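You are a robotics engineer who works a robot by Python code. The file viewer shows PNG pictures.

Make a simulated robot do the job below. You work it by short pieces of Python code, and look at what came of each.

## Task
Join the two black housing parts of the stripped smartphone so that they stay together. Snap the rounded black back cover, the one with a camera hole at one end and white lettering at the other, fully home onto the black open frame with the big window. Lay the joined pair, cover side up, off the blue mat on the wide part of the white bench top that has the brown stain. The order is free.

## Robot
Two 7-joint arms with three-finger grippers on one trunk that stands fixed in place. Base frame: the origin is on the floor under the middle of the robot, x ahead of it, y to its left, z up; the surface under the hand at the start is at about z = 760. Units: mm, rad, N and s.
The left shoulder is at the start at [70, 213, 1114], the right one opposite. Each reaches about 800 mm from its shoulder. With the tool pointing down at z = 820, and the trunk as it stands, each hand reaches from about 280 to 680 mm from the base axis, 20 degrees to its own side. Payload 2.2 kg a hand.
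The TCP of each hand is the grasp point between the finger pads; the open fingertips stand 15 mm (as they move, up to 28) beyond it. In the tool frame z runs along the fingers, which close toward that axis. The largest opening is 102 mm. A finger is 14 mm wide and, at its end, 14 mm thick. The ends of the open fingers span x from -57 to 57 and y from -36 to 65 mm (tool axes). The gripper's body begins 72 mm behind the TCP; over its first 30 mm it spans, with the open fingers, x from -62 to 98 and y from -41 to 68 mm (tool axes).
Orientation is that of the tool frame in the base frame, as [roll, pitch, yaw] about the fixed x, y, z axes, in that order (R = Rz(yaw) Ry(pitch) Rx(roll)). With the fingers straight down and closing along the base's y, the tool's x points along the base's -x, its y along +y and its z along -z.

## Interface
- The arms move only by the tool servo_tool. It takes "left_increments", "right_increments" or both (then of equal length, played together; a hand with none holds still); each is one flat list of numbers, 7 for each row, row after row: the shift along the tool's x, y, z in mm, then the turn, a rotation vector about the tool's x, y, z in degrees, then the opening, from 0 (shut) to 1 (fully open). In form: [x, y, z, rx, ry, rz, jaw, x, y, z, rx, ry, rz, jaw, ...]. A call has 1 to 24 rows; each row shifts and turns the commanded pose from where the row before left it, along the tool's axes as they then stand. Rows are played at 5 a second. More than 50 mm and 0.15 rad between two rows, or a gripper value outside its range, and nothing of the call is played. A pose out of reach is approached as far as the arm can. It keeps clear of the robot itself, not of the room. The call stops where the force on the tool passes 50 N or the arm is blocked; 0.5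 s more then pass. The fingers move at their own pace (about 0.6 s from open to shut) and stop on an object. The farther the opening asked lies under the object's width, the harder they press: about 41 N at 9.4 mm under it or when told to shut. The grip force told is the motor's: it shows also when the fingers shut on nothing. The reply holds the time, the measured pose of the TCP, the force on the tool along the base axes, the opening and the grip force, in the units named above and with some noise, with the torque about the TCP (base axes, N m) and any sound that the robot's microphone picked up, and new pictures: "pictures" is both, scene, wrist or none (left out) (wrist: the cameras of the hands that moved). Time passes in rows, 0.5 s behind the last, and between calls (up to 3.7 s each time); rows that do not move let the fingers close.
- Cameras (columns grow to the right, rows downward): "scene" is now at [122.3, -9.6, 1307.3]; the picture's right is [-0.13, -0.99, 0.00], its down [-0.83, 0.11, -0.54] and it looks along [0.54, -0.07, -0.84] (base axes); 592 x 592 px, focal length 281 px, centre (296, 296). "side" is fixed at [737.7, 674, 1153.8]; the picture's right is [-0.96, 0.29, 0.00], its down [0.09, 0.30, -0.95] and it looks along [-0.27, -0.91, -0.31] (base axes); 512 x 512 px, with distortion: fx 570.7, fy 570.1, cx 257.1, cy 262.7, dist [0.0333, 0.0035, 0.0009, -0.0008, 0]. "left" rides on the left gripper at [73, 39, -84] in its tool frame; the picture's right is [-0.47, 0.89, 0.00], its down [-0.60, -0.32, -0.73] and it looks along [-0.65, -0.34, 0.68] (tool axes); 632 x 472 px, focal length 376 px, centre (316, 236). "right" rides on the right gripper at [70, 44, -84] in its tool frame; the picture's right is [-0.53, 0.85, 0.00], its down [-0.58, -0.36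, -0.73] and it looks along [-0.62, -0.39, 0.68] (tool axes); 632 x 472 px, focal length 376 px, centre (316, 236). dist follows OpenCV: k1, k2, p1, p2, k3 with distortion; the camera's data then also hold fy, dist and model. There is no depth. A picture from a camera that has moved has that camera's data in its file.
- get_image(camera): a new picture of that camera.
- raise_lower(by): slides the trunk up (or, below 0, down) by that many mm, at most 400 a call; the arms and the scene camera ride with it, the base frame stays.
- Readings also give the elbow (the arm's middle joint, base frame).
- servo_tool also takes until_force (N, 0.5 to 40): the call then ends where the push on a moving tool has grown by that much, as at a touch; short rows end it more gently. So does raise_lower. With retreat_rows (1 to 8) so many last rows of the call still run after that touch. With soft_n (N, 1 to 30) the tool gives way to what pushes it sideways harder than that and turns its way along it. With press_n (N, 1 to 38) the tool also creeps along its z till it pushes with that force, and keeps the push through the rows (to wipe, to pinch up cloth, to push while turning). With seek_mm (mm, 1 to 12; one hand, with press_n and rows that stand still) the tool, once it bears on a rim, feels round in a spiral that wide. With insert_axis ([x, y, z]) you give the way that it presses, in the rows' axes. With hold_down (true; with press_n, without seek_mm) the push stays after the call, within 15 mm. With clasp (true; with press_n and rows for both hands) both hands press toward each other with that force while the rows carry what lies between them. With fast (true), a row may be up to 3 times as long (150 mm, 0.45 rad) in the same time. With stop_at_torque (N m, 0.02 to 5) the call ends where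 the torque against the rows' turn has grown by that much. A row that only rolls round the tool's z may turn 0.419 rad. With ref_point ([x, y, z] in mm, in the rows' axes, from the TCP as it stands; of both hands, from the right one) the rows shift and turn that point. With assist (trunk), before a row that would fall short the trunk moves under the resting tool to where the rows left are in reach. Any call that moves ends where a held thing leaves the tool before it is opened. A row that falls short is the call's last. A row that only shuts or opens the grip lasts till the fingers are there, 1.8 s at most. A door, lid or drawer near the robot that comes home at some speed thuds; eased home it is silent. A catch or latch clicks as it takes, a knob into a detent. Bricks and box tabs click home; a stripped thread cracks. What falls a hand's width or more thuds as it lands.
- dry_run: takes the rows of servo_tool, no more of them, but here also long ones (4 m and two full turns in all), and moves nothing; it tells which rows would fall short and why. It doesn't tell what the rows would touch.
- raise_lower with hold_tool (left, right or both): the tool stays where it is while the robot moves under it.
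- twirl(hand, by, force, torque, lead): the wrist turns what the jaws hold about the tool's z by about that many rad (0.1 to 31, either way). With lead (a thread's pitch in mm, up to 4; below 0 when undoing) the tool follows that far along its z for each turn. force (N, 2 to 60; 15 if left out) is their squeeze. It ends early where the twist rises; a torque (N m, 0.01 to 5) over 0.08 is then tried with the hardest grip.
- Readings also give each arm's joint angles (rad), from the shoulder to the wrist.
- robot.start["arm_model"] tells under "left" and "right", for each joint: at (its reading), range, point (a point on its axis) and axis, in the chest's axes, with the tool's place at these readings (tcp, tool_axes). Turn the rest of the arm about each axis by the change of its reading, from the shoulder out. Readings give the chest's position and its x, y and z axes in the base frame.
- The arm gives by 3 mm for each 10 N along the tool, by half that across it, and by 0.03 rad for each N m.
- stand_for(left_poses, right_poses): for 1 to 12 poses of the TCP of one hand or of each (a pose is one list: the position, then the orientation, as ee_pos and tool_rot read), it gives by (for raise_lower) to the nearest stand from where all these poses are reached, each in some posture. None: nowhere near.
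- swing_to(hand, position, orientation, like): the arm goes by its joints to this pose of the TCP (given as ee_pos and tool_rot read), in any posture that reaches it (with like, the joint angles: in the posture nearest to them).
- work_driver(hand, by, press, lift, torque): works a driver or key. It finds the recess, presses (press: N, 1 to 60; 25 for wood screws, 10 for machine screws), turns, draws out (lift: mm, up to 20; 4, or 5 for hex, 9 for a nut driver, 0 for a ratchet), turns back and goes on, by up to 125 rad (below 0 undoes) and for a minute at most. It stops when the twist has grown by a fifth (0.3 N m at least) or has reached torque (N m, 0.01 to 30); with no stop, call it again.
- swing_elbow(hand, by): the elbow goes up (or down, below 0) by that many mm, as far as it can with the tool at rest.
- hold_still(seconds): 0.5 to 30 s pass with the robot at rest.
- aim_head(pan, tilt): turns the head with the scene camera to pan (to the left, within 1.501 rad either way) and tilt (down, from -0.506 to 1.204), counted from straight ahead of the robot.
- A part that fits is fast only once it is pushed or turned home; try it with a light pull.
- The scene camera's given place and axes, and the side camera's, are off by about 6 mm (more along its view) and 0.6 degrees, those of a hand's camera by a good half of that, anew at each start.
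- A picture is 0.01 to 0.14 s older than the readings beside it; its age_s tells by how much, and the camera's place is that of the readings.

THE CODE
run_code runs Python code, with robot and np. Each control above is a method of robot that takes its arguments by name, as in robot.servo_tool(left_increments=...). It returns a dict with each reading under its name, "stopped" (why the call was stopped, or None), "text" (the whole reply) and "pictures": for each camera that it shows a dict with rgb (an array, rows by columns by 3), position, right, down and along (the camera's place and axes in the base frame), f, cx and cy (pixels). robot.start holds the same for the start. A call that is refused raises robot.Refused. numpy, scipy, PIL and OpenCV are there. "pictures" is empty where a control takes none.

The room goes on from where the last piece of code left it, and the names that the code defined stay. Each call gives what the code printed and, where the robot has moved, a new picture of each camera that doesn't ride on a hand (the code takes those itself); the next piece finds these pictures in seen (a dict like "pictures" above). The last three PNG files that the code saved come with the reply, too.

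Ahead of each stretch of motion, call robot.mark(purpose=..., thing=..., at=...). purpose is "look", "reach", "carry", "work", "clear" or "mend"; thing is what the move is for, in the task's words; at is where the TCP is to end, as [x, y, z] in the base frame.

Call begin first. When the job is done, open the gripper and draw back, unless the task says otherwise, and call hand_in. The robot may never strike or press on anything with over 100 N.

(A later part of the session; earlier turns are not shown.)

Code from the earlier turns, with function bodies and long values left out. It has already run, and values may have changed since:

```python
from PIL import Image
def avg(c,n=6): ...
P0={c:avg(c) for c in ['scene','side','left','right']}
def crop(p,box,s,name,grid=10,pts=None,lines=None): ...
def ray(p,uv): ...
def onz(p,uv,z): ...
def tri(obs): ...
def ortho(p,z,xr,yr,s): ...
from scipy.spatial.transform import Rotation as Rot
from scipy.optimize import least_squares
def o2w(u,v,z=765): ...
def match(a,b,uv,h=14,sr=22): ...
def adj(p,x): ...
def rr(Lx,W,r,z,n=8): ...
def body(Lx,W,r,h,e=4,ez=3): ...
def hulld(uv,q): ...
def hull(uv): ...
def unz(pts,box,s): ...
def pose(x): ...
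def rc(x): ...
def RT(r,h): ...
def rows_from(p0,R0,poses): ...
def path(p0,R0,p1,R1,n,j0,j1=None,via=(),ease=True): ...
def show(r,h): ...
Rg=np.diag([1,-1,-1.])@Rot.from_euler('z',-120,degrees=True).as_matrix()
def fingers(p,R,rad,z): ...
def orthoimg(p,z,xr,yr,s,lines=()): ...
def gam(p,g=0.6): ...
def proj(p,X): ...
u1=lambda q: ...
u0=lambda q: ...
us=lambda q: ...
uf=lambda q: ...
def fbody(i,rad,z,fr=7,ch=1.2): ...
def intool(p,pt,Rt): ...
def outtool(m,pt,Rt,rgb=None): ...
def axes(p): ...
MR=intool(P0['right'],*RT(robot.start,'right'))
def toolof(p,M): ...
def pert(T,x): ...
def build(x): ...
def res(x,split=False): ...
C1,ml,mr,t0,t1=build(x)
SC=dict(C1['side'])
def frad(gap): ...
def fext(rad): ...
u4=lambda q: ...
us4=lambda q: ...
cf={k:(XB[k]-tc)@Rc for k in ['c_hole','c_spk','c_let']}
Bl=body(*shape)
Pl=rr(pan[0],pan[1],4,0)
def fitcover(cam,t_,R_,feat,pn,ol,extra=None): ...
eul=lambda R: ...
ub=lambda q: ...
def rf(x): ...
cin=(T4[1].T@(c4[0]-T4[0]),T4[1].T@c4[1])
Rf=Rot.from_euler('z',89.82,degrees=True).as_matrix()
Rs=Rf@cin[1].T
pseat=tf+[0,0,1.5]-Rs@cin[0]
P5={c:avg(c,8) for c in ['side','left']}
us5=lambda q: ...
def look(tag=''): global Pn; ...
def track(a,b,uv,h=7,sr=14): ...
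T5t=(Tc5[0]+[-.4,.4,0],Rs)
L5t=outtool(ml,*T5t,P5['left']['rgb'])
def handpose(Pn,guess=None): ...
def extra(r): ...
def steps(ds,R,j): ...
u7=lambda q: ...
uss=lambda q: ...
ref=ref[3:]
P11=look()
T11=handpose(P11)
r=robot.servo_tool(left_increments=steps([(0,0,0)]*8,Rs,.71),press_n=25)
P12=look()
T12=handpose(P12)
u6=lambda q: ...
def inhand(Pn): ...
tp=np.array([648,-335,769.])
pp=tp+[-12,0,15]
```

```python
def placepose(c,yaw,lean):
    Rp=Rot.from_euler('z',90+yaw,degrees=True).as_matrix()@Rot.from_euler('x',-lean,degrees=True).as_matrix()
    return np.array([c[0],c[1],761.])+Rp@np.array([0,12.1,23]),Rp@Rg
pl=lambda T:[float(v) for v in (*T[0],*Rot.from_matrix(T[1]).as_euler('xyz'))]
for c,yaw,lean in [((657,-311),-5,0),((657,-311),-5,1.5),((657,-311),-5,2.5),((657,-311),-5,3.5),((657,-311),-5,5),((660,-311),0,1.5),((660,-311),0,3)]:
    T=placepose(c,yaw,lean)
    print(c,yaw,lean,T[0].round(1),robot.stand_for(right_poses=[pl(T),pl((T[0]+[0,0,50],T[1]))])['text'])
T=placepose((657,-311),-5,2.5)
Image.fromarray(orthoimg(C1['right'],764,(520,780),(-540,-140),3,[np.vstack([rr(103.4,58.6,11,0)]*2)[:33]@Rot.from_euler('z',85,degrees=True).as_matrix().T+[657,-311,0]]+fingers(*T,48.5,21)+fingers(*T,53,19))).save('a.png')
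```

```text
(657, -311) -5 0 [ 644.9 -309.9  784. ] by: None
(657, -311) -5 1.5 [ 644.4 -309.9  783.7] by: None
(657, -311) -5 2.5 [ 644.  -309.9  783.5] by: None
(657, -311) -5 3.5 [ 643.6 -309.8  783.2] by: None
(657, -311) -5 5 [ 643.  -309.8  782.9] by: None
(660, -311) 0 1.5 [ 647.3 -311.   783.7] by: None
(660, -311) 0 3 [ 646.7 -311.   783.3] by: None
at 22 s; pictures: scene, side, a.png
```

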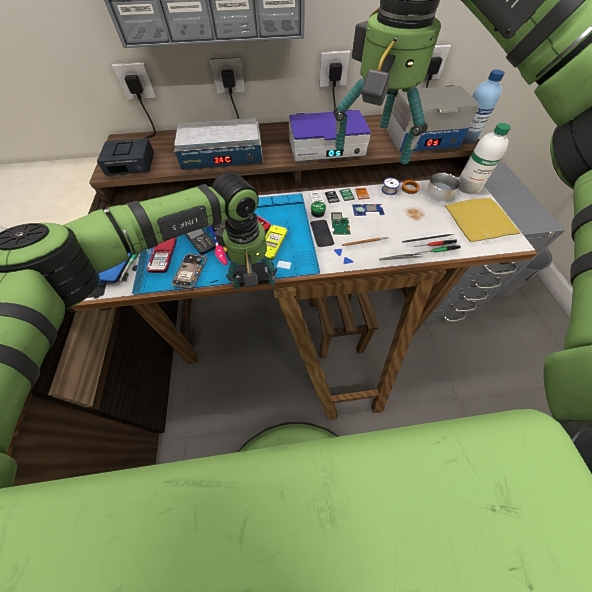

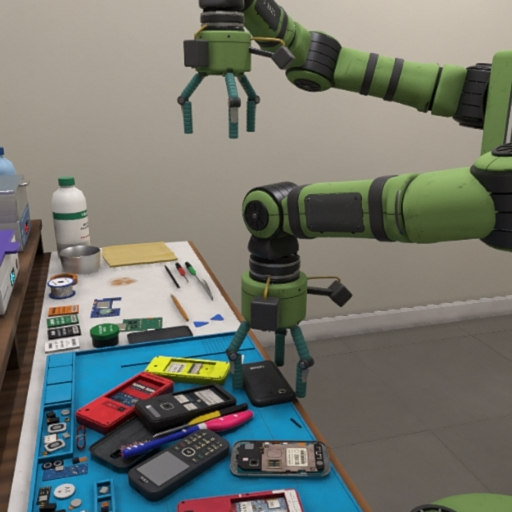

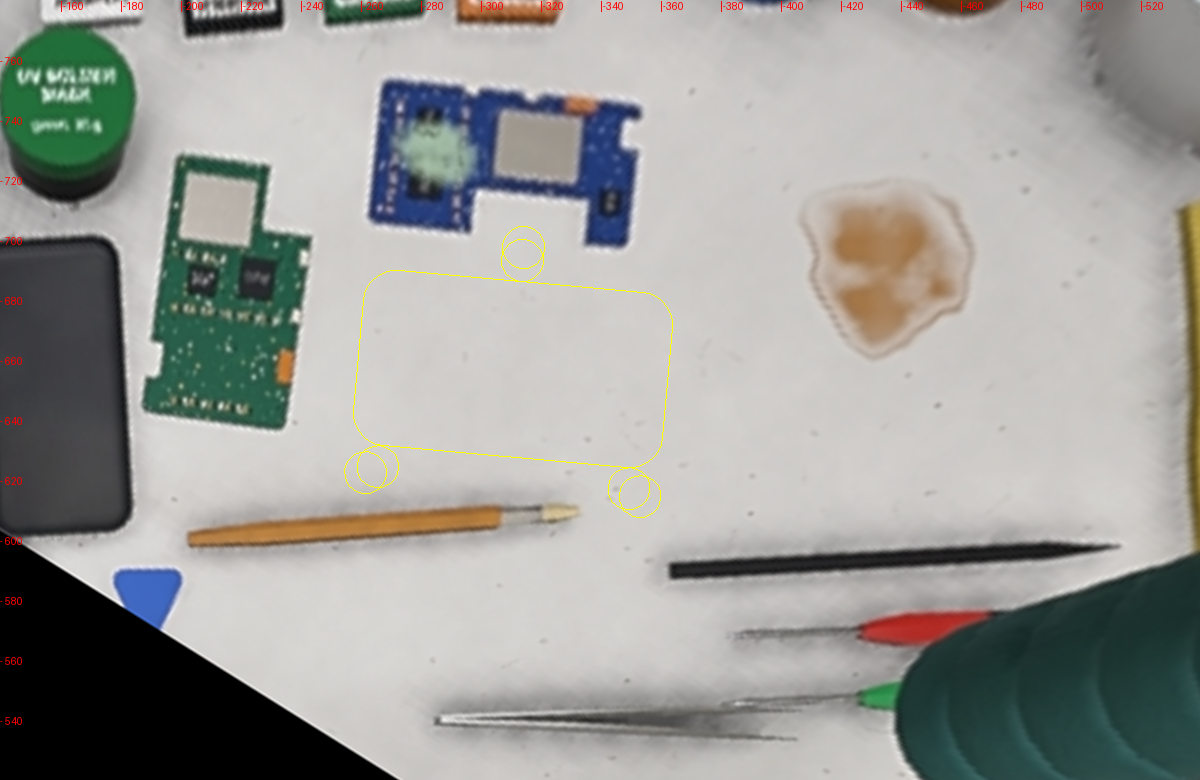

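```python
r12=r; TRn=RT(r,'right'); print(TRn[0],r['right_joint angles'],r['left_ft_force'])
for dz in (0,110):
  for lean in (0,1.5,3,5,8):
    T=placepose((655,-311),-5,lean)
    print(dz,lean,robot.dry_run(right_increments=rows_from(*TRn,[(T[0]+[-40,60,dz+50],T[1],1),(T[0]+[0,0,dz],T[1],1)]))['text'])
for xx in (600,630,645):
    T=placepose((xx,-311),-5,1.5); print(xx,robot.stand_for(right_poses=[pl(T)])['text'])
```

```text
[ 531.1 -201.2 1080.6] [1.766, 0.574, -1.269, 1.29, -1.518, 2.005, -2.388] [-3.6, 3.8, 24.0]
0 0 right hand would fall short: row 1, 2 (row 1: joint 7 at its end (1 is at the shoulder); short by 37.0 mm and 0.07 rad; no clear posture reaches the last pose from here; it does with the tool turned by [0.227, -0.471, 0.0] rad about the base axes; with assist the robot looks for a place from which the rows are in reach)
0 1.5 right hand would fall short: row 1, 2 (row 1: joint 7 at its end (1 is at the shoulder); short by 29.0 mm and 0.052 rad; the last pose is in reach with the trunk moved by -50.0 mm; with assist the robot looks for a place from which the rows are in reach)
0 3 right hand would fall short: row 1, 2 (row 1: joint 7 at its end (1 is at the shoulder); short by 21.0 mm and 0.035 rad; the last pose is in reach with the trunk moved by -50.0 mm; with assist the robot looks for a place from which the rows are in reach)
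0 5 right hand would fall short: row 1, 2 (row 1: joint 7 at its end (1 is at the shoulder); short by 10.0 mm and 0.017 rad; another posture of the arm reaches the last pose; with assist the robot looks for a place from which the rows are in reach)
0 8 right hand would fall short: row 2 (row 2: joint 7 at its end (1 is at the shoulder); short by 80.0 mm and 0.0 rad; another posture of the arm reaches the last pose; with assist the robot looks for a place from which the rows are in reach)
110 0 right hand would fall short: row 1, 2 (row 1: joint 7 at its end (1 is at the shoulder); short by 25.0 mm and 0.07 rad; no clear posture reaches the last pose from here; it does with the tool turned by [0.105, -0.244, 0.0] rad about the base axes; with assist the robot looks for a place from which the rows are in reach)
110 1.5 right hand would fall short: row 1, 2 (row 1: joint 7 at its end (1 is at the shoulder); short by 20.0 mm and 0.052 rad; another posture of the arm reaches the last pose; with assist the robot looks for a place from which the rows are in reach)
110 3 right hand would fall short: row 1, 2 (row 1: joint 7 at its end (1 is at the shoulder); short by 16.0 mm and 0.052 rad; another posture of the arm reaches the last pose; with assist the robot looks for a place from which the rows are in reach)
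110 5 right hand would fall short: row 1, 2 (row 1: joint 7 at its end (1 is at the shoulder); short by 9.0 mm and 0.017 rad; another posture of the arm reaches the last pose; with assist the robot looks for a place from which the rows are in reach)
110 8 right hand would fall short: row 2 (row 2: joint 7 at its end (1 is at the shoulder); short by 84.0 mm and 0.0 rad; another posture of the arm reaches the last pose; with assist the robot looks for a place from which the rows are in reach)
600 by: -100.0
630 by: -100.0
645 by: None
at 22 s; pictures: scene, side
```

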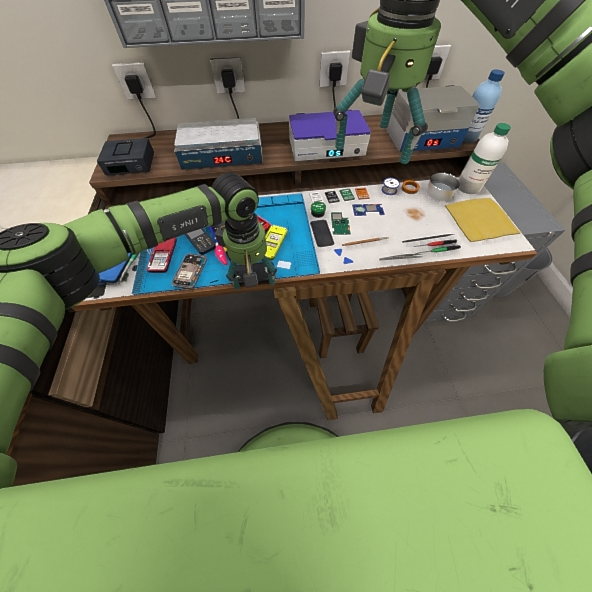

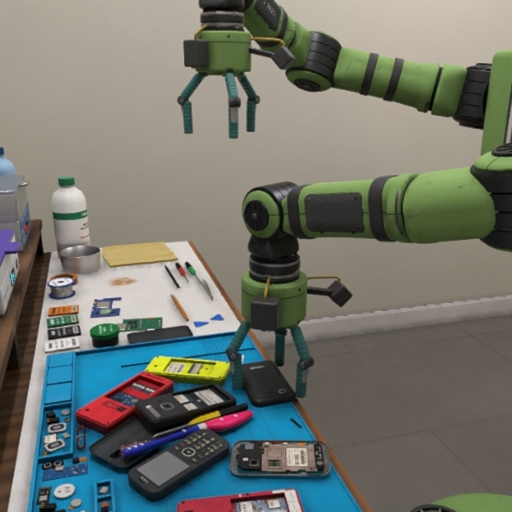

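```python
Rg2=np.diag([1,-1,-1.])
def placepose(c,yaw,lean):
    Rp=Rot.from_euler('z',90+yaw,degrees=True).as_matrix()@Rot.from_euler('x',-lean,degrees=True).as_matrix()
    return np.array([c[0],c[1],761.])+Rp@np.array([0,12.1,23]),Rp@Rg2
for dz in (0,60,110):
  for lean in (0,1.5,3,5):
    T=placepose((653,-311),-5,lean)   # the chest leans back 4 mm just now
    print(dz,lean,robot.dry_run(right_increments=rows_from(*TRn,[(T[0]+[-80,100,dz+50],T[1],1),(T[0]+[0,0,dz+40],T[1],1),(T[0]+[0,0,dz],T[1],1)]))['text'][:220])
```

```text
0 0 right hand would fall short: row 2, 3 (row 2: the arm is stretched; short by 6.0 mm and 0.0 rad; the last pose is in reach with the trunk moved by -100.0 mm; with assist the robot looks for a place from which the rows ar
0 1.5 right hand would fall short: row 3 (row 3: the arm is stretched; short by 20.0 mm and 0.0 rad; the last pose is in reach with the trunk moved by -50.0 mm; with assist the robot looks for a place from which the rows are i
0 3 every row is in reach
0 5 every row is in reach
60 0 right hand would fall short: row 3 (row 3: the arm is stretched; short by 10.0 mm and 0.0 rad; the last pose is in reach with the trunk moved by -50.0 mm; with assist the robot looks for a place from which the rows are i
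60 1.5 every row is in reach
60 3 every row is in reach
60 5 every row is in reach
110 0 every row is in reach
110 1.5 every row is in reach
110 3 every row is in reach
110 5 every row is in reach
at 22 s; pictures: scene, side
```

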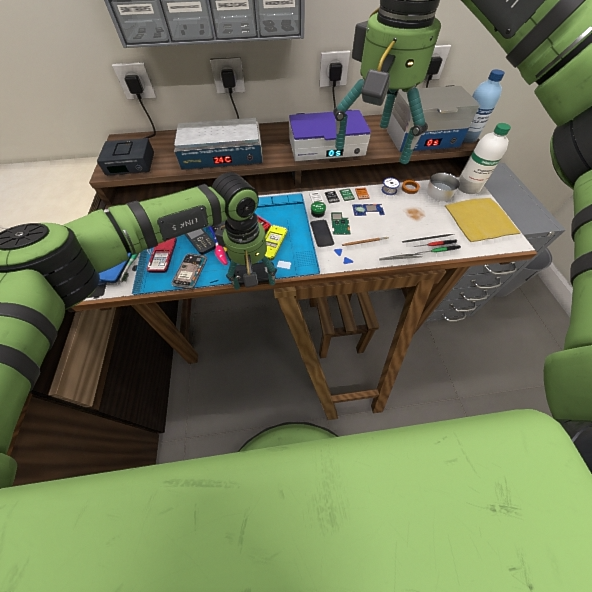

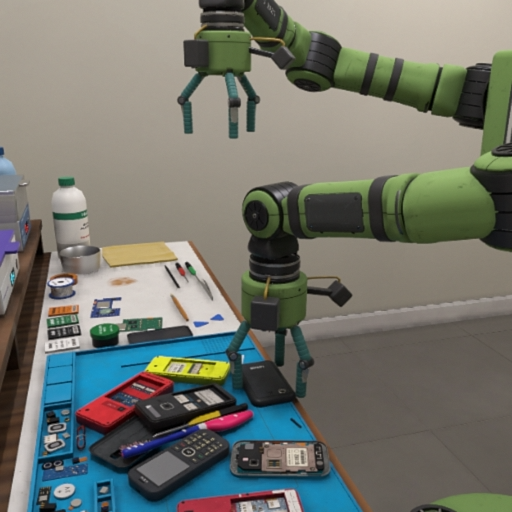

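```python
r=robot.hold_still(seconds=0.5); show(r,'left'); extra(r)
```

```text
{'stopped': None, 'time': 22.1, 'ee_pos': [526.6, 30.3, 784.1], 'tool_rot': [-3.128, 0.001, -2.61], 'ft_force': [-2.5, 4.2, 25.0], 'mean force': [-2.53, 4.41, 25.23], 'moment': [-0.17, 0.1, -0.05], 'finger_gap': 80.9, 'grip_force': 36.9, 'joint angles': [1.354, 0.222, -1.628, 1.232, -1.737, 1.391, -1.58], 'elbow': [360.9, 251.5, 1049.8], 'chest position': [-3.7, 0.8, 1114.5]}
[]
at 22 s; pictures: scene, side
```

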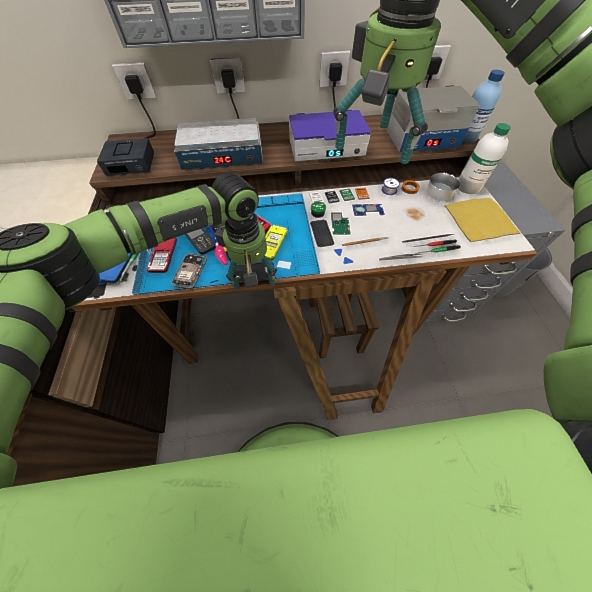

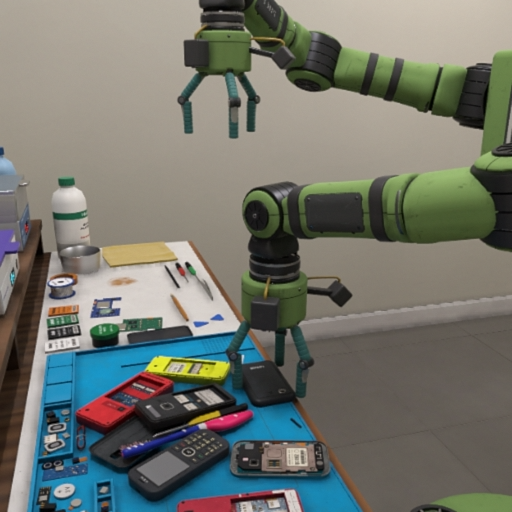

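```python
robot.mark(purpose='clear',thing='joined pair',at=[490,270,1010])
r=robot.servo_tool(left_increments=steps([(0,0,3.5),(0,0,3.5)],Rs,.71)); show(r,'left'); extra(r)
```

```text
{'stopped': None, 'time': 22.7, 'ee_pos': [526.7, 30.3, 784.2], 'tool_rot': [-3.13, -0.002, -2.61], 'ft_force': [-0.4, 2.3, 12.7], 'moment': [-0.29, 0.07, -0.02], 'finger_gap': 80.9, 'grip_force': 37.5, 'joint angles': [1.356, 0.223, -1.628, 1.237, -1.733, 1.395, -1.578], 'elbow': [360.9, 251.5, 1049.8], "left joints allow a turn about the tool's z of": [1.396, -4.712], 'chest position': [-1.8, 0.1, 1114.4]}
[]
at 23 s; pictures: scene, side
```

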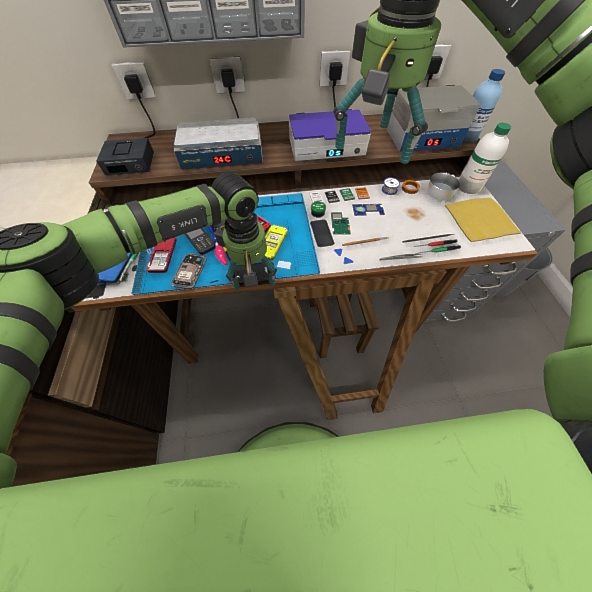

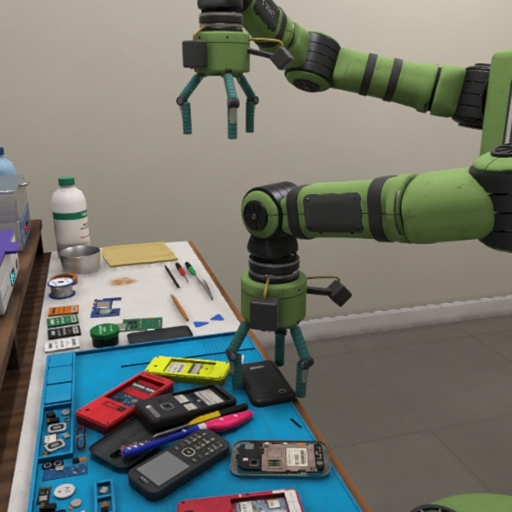

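```python
pL=np.array([527,29.5,778.]); TRn=(np.array([535,-202,1081.]),RT(robot.start,'right')[1])
psL=[(pL+[0,0,3.5],Rs,.73),(pL+[0,0,6.3],Rs,.73),(pL+[0,0,6.3],Rs,.9),(pL+[0,0,8],Rs,.9)]
park=np.array([480,290,1010.]); Rpark=Rot.from_euler('z',10,degrees=True).as_matrix()@Rs
psL+=path(pL+[0,0,8],Rs,park,Rpark,14,.9,1,via=[pL+[0,0,170]]); psL+=[psL[-1]]*6
tpair=np.array([539.5,29.55,770.9]); Rpair=Rot.from_euler('xyz',[1.4,0,89.75],degrees=True).as_matrix()
RgR=Rot.from_euler('xyz',[0,0,89.75],degrees=True).as_matrix()@Rg2
pgR=tpair+[-12.1,0,15]
hov=pgR+[0,0,140]
psR=[(TRn[0],TRn[1],1)]*7+path(*TRn,hov,RgR,17,1,via=[hov+[0,-30,90]])
a,b=rows_from(pL,Rs,psL),rows_from(*TRn,psR)
d=robot.dry_run(left_increments=a,right_increments=b)['text']; print(d)
if 'every row' in d:
    robot.mark(purpose='reach',thing='joined pair (the left hand lets go and makes way)',at=pgR.round(1).tolist())
    r=robot.servo_tool(left_increments=a,right_increments=b); show(r,'left'); show(r,'right'); extra(r)
    Q0={c:avg(c,8) for c in ['side','right']}; q0=r
    crop(gam(Q0['right']),(0,0,632,472),2.2,'a.png',grid=20)
    crop(gam(Q0['side']),(220,340,320,420),12,'c.png')
```

```text
every row is in reach
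{'stopped': None, 'time': 28.2, 'ee_pos': [478.9, 289.3, 1010.3], 'tool_rot': [-3.138, 0.001, -2.441], 'ft_force': [-0.7, -0.2, -0.5], 'moment': [0.0, -0.01, -0.01], 'finger_gap': 98.4, 'grip_force': 0.1, 'joint angles': [1.703, 0.976, -1.395, 1.684, -1.459, 1.841, -1.712], 'elbow': [261.0, 449.0, 1143.1], "left joints allow a turn about the tool's z of": [1.222, -4.712], 'chest position': [-0.9, 0.2, 1114.7]}
{'stopped': None, 'time': 28.2, 'ee_pos': [528.3, 28.5, 925.5], 'tool_rot': [3.139, -0.004, 1.56], 'ft_force': [0.0, -0.8, 0.2], 'moment': [0.02, -0.01, -0.02], 'finger_gap': 99.8, 'grip_force': 0.0, 'joint angles': [1.709, 0.059, -1.714, 1.15, -1.393, 1.501, -0.485], 'elbow': [367.0, -205.3, 1151.5], "right joints allow a turn about the tool's z of": [3.84, -2.443], 'chest position': [-0.9, 0.2, 1114.7]}
[]
at 28 s; pictures: scene, side, a.png, c.png
```

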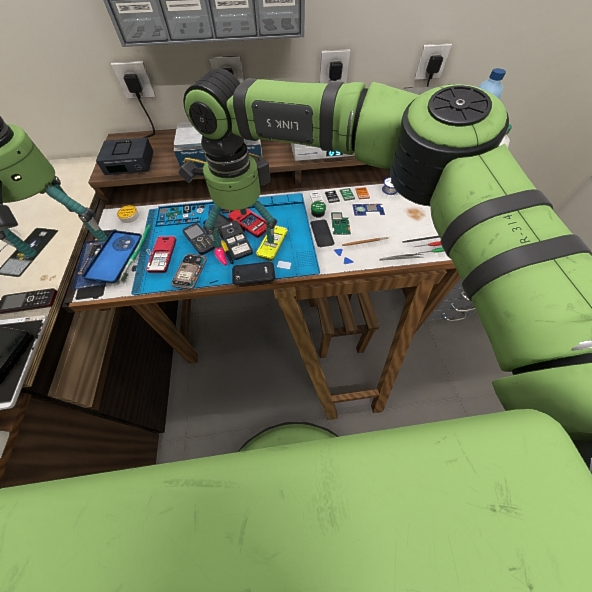

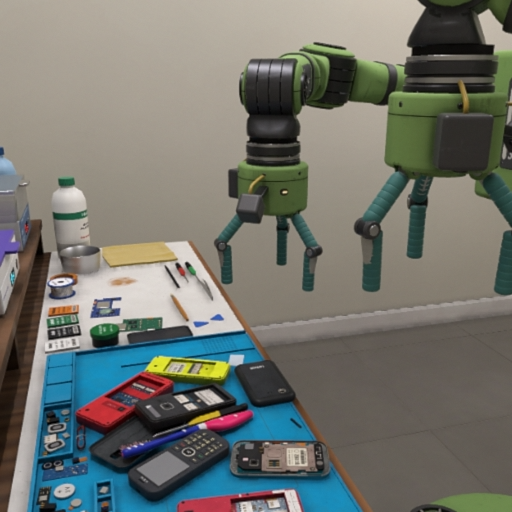

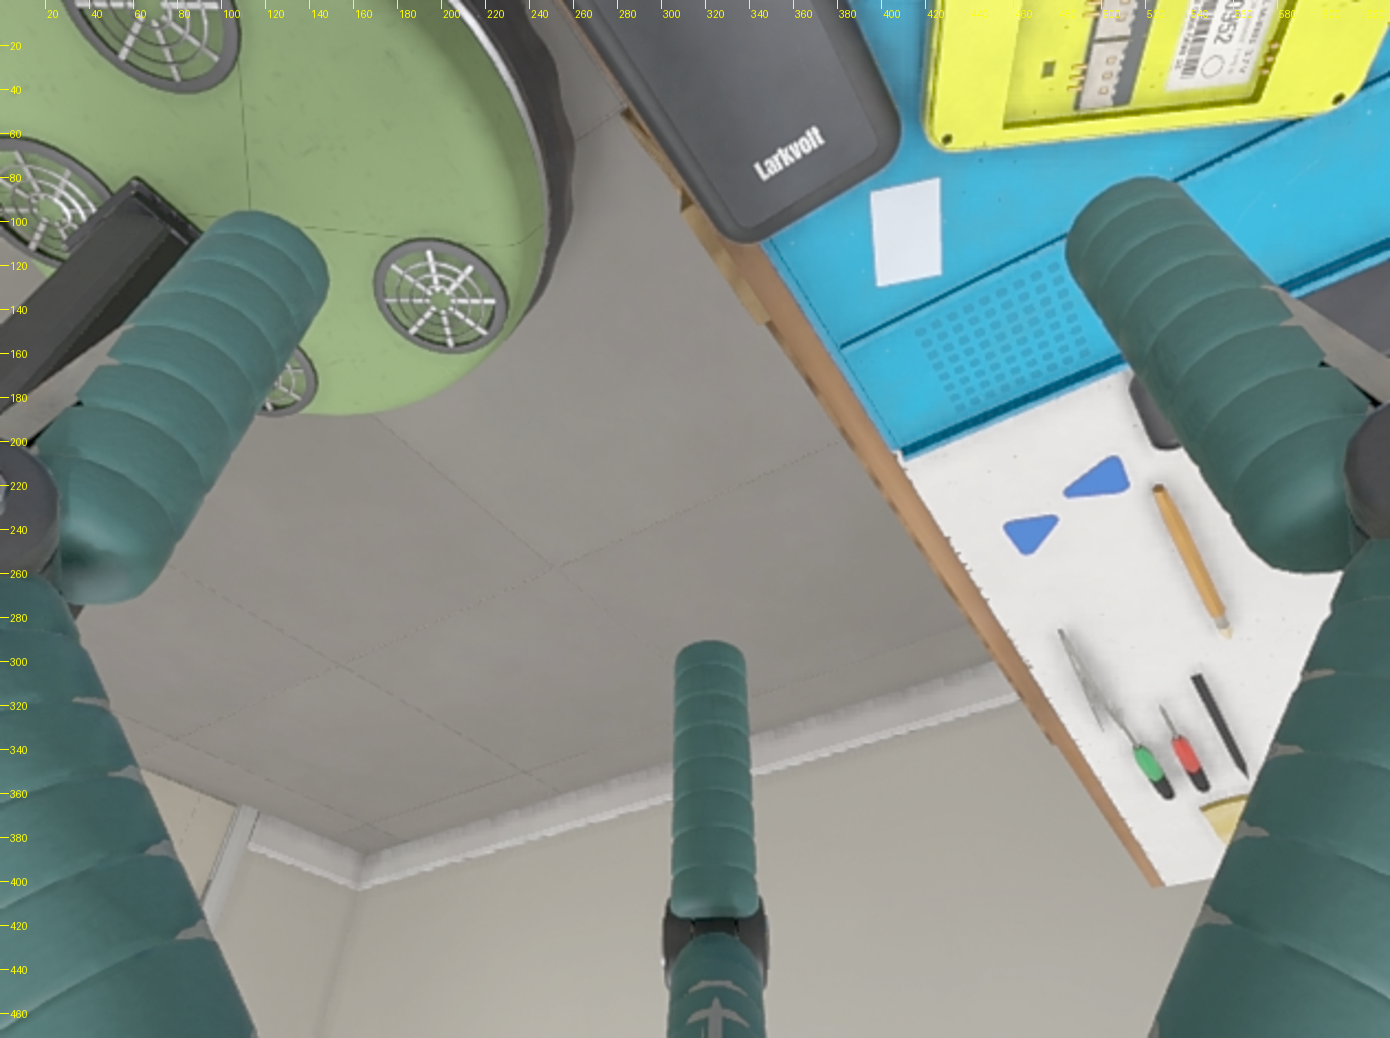

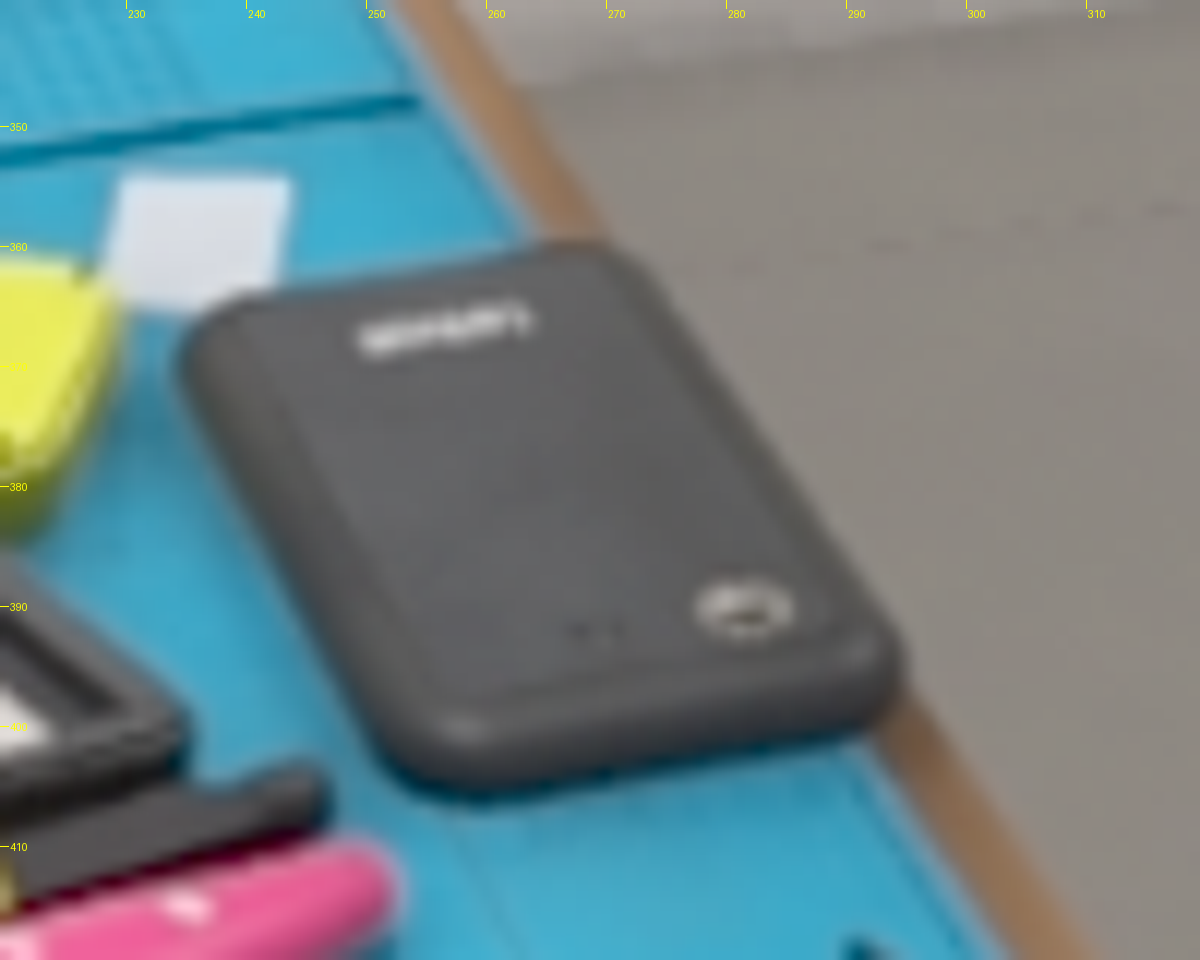

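```python
r=robot.raise_lower(by=-100); show(r,'right'); extra(r)
Q1={c:avg(c,8) for c in ['side','right']}; q1=r
crop(gam(Q1['right']),(0,0,632,472),2.2,'a.png',grid=20)
crop(gam(Q1['right'],.5),(200,0,480,260),4.5,'b.png',grid=20)
crop(gam(Q1['side']),(200,300,330,420),9,'c.png')
```

```text
{'stopped': None, 'time': 30.0, 'ee_pos': [527.5, 29.4, 825.2], 'tool_rot': [3.139, -0.004, 1.562], 'ft_force': [-0.3, -0.3, -0.7], 'moment': [0.0, -0.02, -0.02], 'finger_gap': 99.8, 'grip_force': 0.0, 'joint angles': [1.721, 0.058, -1.735, 1.152, -1.372, 1.487, -0.489], 'elbow': [373.2, -200.3, 1055.9], 'chest position': [-0.3, -1.1, 1015.2]}
[]
at 30 s; pictures: scene, side, a.png, b.png, c.png
```

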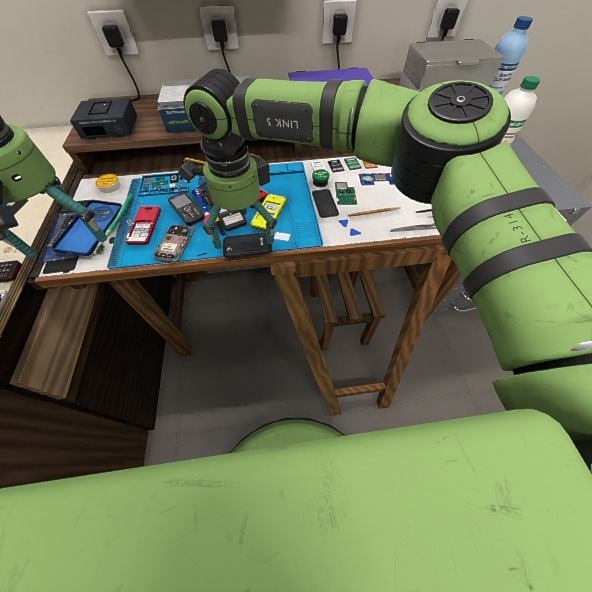

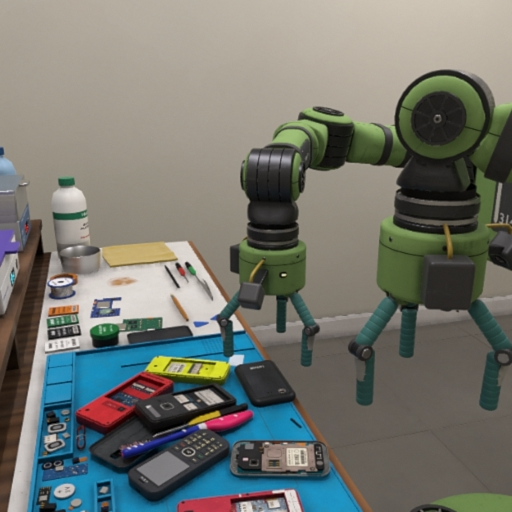

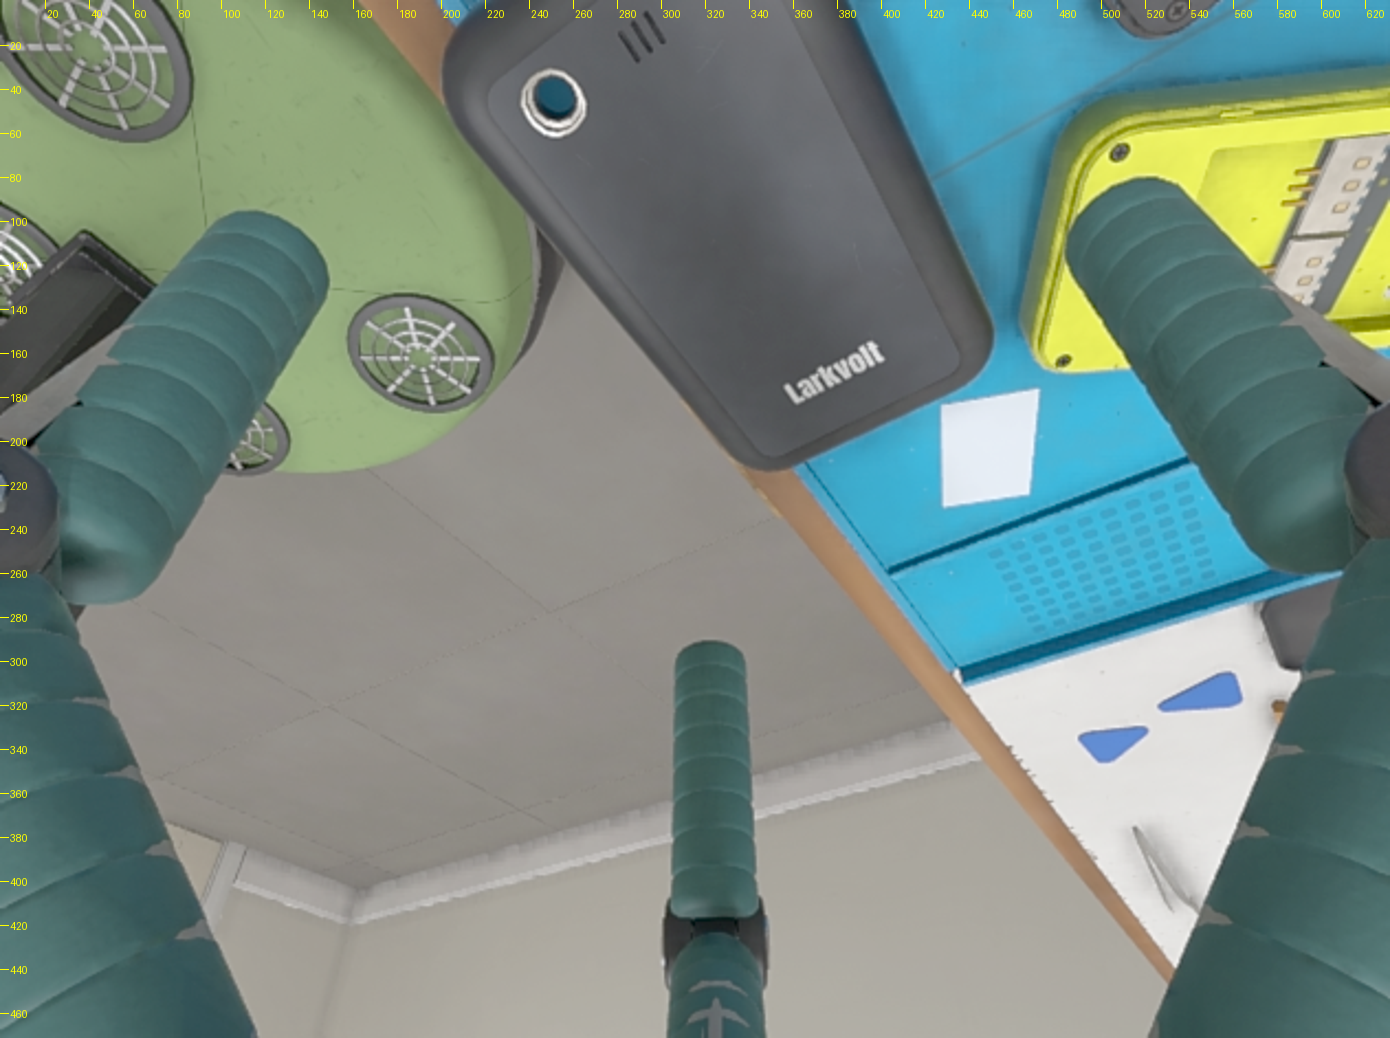

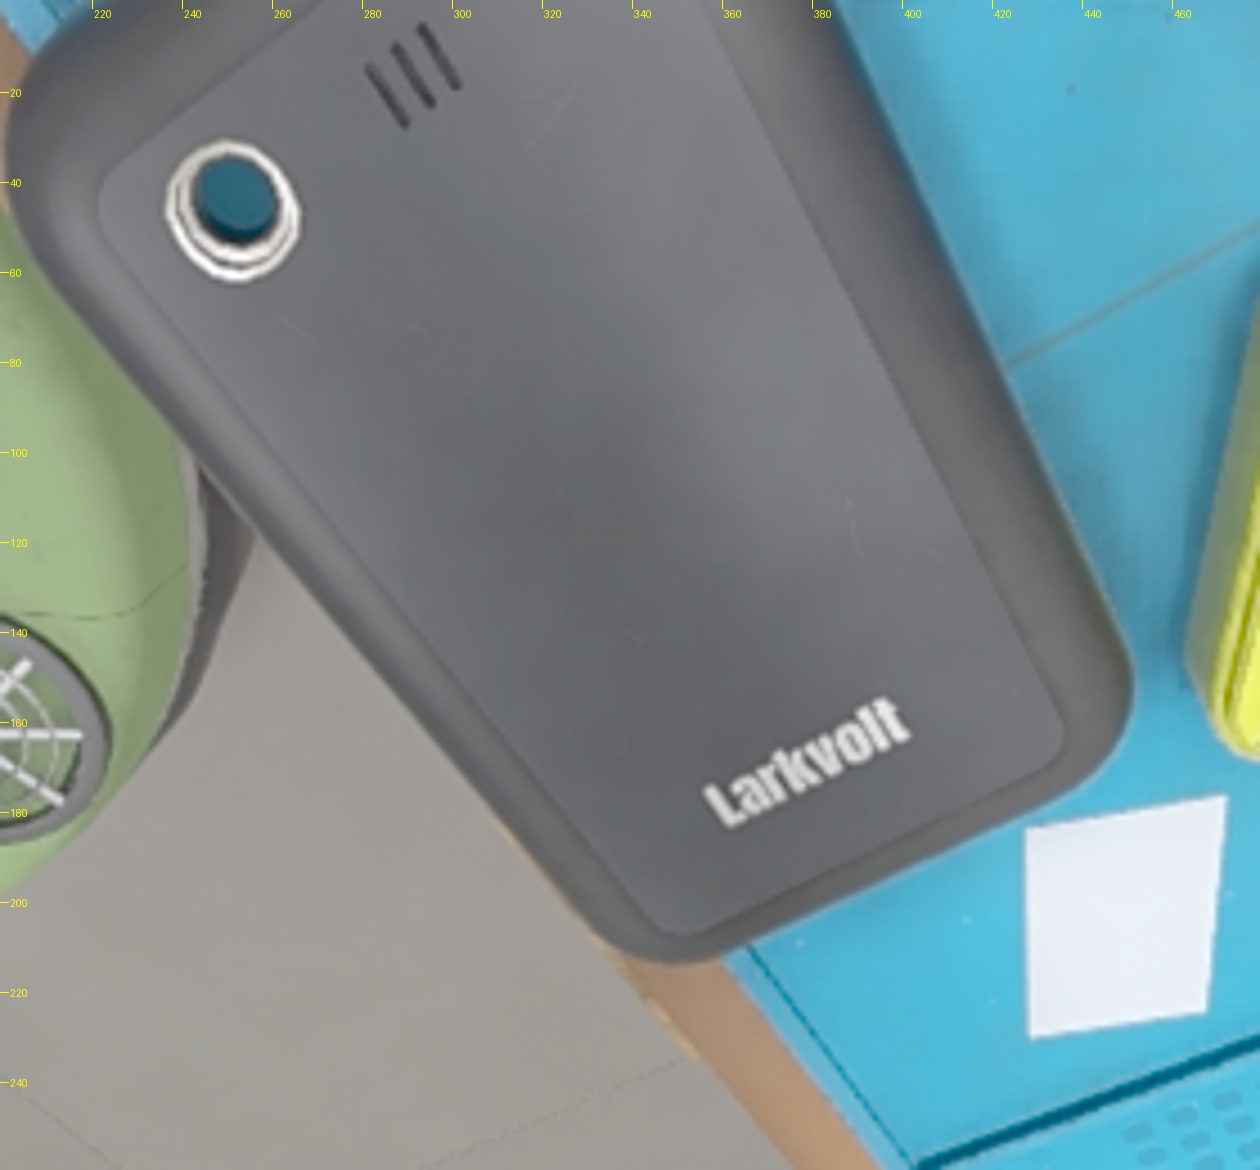

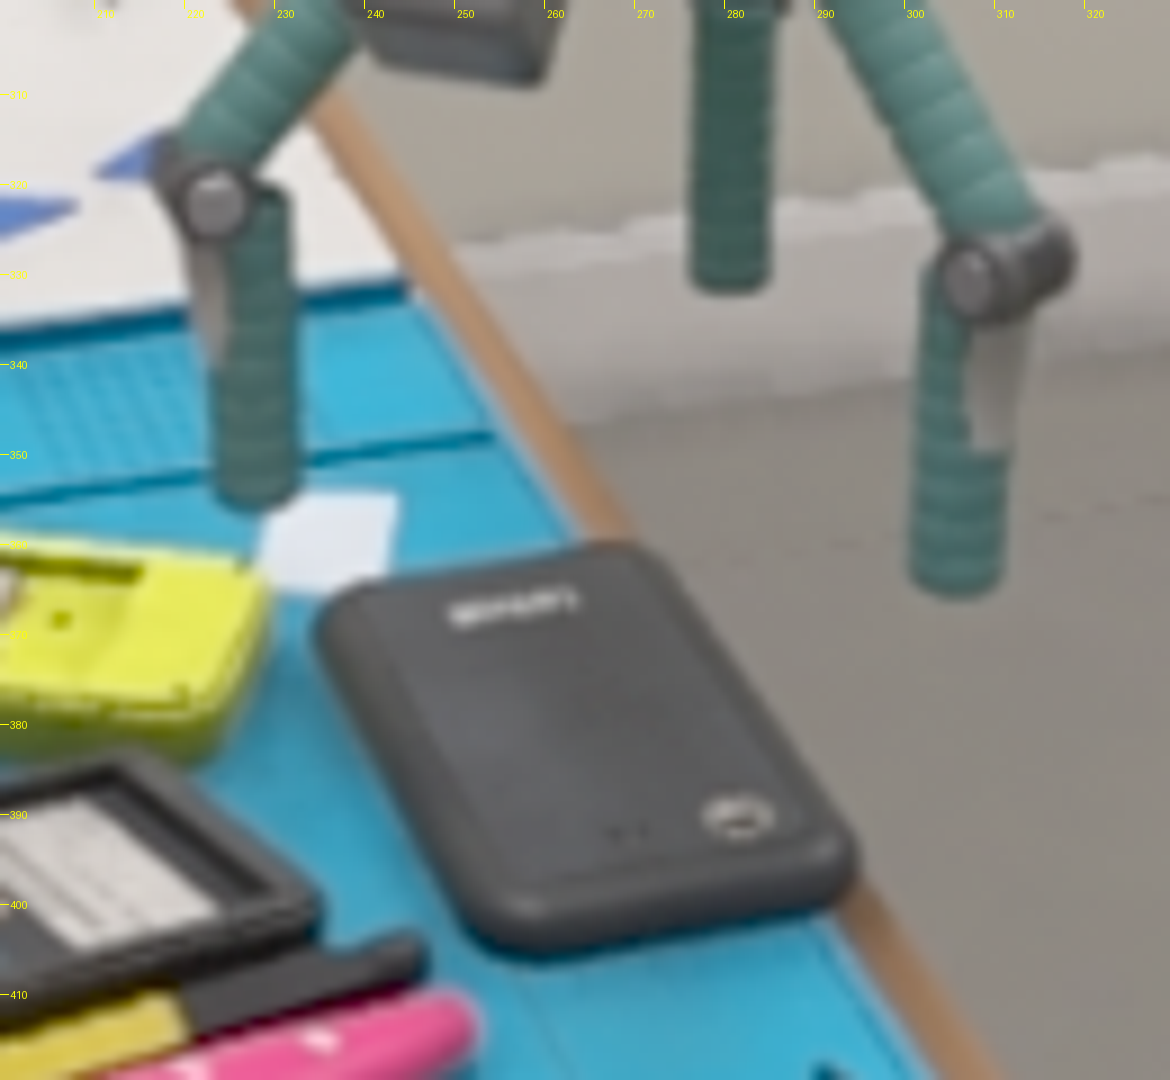

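```python
fsR={2:uf([(200,241),(150,293),(215,220),(250,211),(295,225),(322,255),(328,287),(305,335),(250,425),(195,510),(170,550)]),
0:uf([(1075,280),(1120,345),(1175,432),(1230,515),(1066,245),(1080,210),(1115,183),(1150,177),(1185,195),(1240,255)]),
1:uf([(675,670),(672,770),(671,880),(710,640),(746,670),(752,770),(757,880)])}
ur=lambda q:unz(q,(200,0),4.5)
featR=dict(c_hole=ur((233,211)),c_spk=ur((414,76)),c_let=ur((806,765)))
pnR=ur([(280,32),(170,120),(125,275),(350,548),(620,885),(740,918),(880,848),(1020,780),(1040,673),(900,395),(730,55)])
olR=ur([(50,40),(8,130),(30,255),(120,370),(280,570),(480,800),(590,925),(670,964),(800,924),(1000,830),(1090,780),(1133,690),(1090,555),(1005,370),(870,80)])
sfR={0:us4([(213,470),(301,470),(257,512),(293,220)]),1:us4([(689,260),(772,260),(730,297),(693,40),(775,40)]),2:us4([(908,560),(1004,560),(955,600),(919,320)])}
TQ=(pgR+[0,0,40],RgR); MR0=dict(MR); MR0['position']=np.array([70,44,-84.])
sideoff=np.array([-0.3,1.2])
def f(x,split=False):
    m=adj(MR0,x[:6]); T=pert(TQ,x[6:12]); t,R=pert((tpair,Rpair),x[12:18]); cam=outtool(m,*T); r={}
    r['f']=np.concatenate([hulld(proj(m,fbody(i,58.25,15.08,6.74)),fsR[i]) for i in fsR])
    r['ft']=np.concatenate([(proj(cam,R@cf[k]+t)[0]-uv)/.7 for k,uv in featR.items()])
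    r['pn']=hulld(proj(cam,Pl@R.T+t),pnR)/.6; r['ol']=hulld(proj(cam,Bl@R.T+t),olR)/.9
    r['sf']=np.concatenate([hulld(proj(SC,fbody(i,58.25,15.08,6.74)@T[1].T+T[0])-sideoff,sfR[i])/.5 for i in sfR])
    r['sc']=np.concatenate([(proj(SC,R@cf[k]+t)[0]-sideoff-us4(uv))/.4 for k,uv in [('c_hole',(737,816)),('c_let',(513,607))]])
    r['pr']=x/np.repeat([4,.004,1,.004,.7,.01],3)
    return r if split else np.concatenate(list(r.values()))
s=least_squares(f,np.zeros(18),loss='soft_l1',x_scale='jac'); print(s.x.reshape(3,6).round(4),{k:round(float(np.sqrt(np.mean(v**2))),2) for k,v in f(s.x,True).items()})
mr=adj(MR0,s.x[:6]); TQ1=pert(TQ,s.x[6:12]); tp2,Rp2=pert((tpair,Rpair),s.x[12:18])
print(TQ1[0],eul(TQ1[1]@Rg2),tp2,eul(Rp2))
camR=outtool(mr,*TQ1,Q1['right']['rgb'])
for q in [(1120,151),(1075,120),(1110,90)]: print(onz(camR,uf(q),774).round(1),onz(camR,uf(q),764).round(1))
```

```text
[[-4.3865 -3.0135  7.626  -0.0047  0.0107 -0.0028]
 [ 0.7705 -0.8834 -0.0986 -0.0006  0.0005 -0.0043]
 [ 0.1711  0.0384  0.4573  0.0087  0.0026  0.0095]] {'f': 1.25, 'ft': 0.43, 'pn': 0.8, 'ol': 1.05, 'sf': 0.85, 'sc': 0.61, 'pr': 1.03}
[528.17048251  28.66664467 825.80143782] [ 0.03  0.03 89.51] [539.67110284  29.58842914 771.35726689] [ 1.55 -0.5  90.29]
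[595.4  14.9 774. ] [597.4   8.7 764. ]
[590.9  23.2 774. ] [592.5  17.7 764. ]
[596.2  24.8 774. ] [598.3  19.4 764. ]
at 30 s; pictures: none, as the robot has not moved
```

```python
RgR2=Rot.from_euler('xyz',[0,-0.2,90.1],degrees=True).as_matrix()@Rg2
pgR=np.array([527.5,29.55,786.1])
ps=path(*TQ1,pgR,RgR2,6,.9)+[(pgR,RgR2,.9),(pgR,RgR2,.84),(pgR,RgR2,.79),(pgR,RgR2,.75),(pgR,RgR2,.75)]
r=robot.servo_tool(right_increments=rows_from(*TQ1,ps)); show(r,'right'); extra(r)
def lookR():
    Q={c:avg(c,8) for c in ['side','right']}
    crop(gam(Q['right'],.5),(120,20,540,340),3.3,'a.png',grid=20)
    crop(gam(Q['side']),(200,300,330,420),9,'c.png'); return Q
Q2=lookR()
```

```text
{'stopped': None, 'time': 33.0, 'ee_pos': [526.4, 30.5, 785.2], 'tool_rot': [3.139, -0.004, 1.571], 'ft_force': [-0.1, 0.1, 0.0], 'mean force': [0.24, -0.27, 0.41], 'moment': [0.04, -0.02, 0.0], 'finger_gap': 80.8, 'grip_force': 25.4, 'joint angles': [1.655, 0.054, -1.77, 1.155, -1.417, 1.422, -0.487], 'elbow': [372.5, -201.6, 1034.6], "right joints allow a turn about the tool's z of": [3.491, -2.443], 'chest position': [-0.1, -1.1, 1015.2]}
[]
at 33 s; pictures: scene, side, a.png, c.png
```

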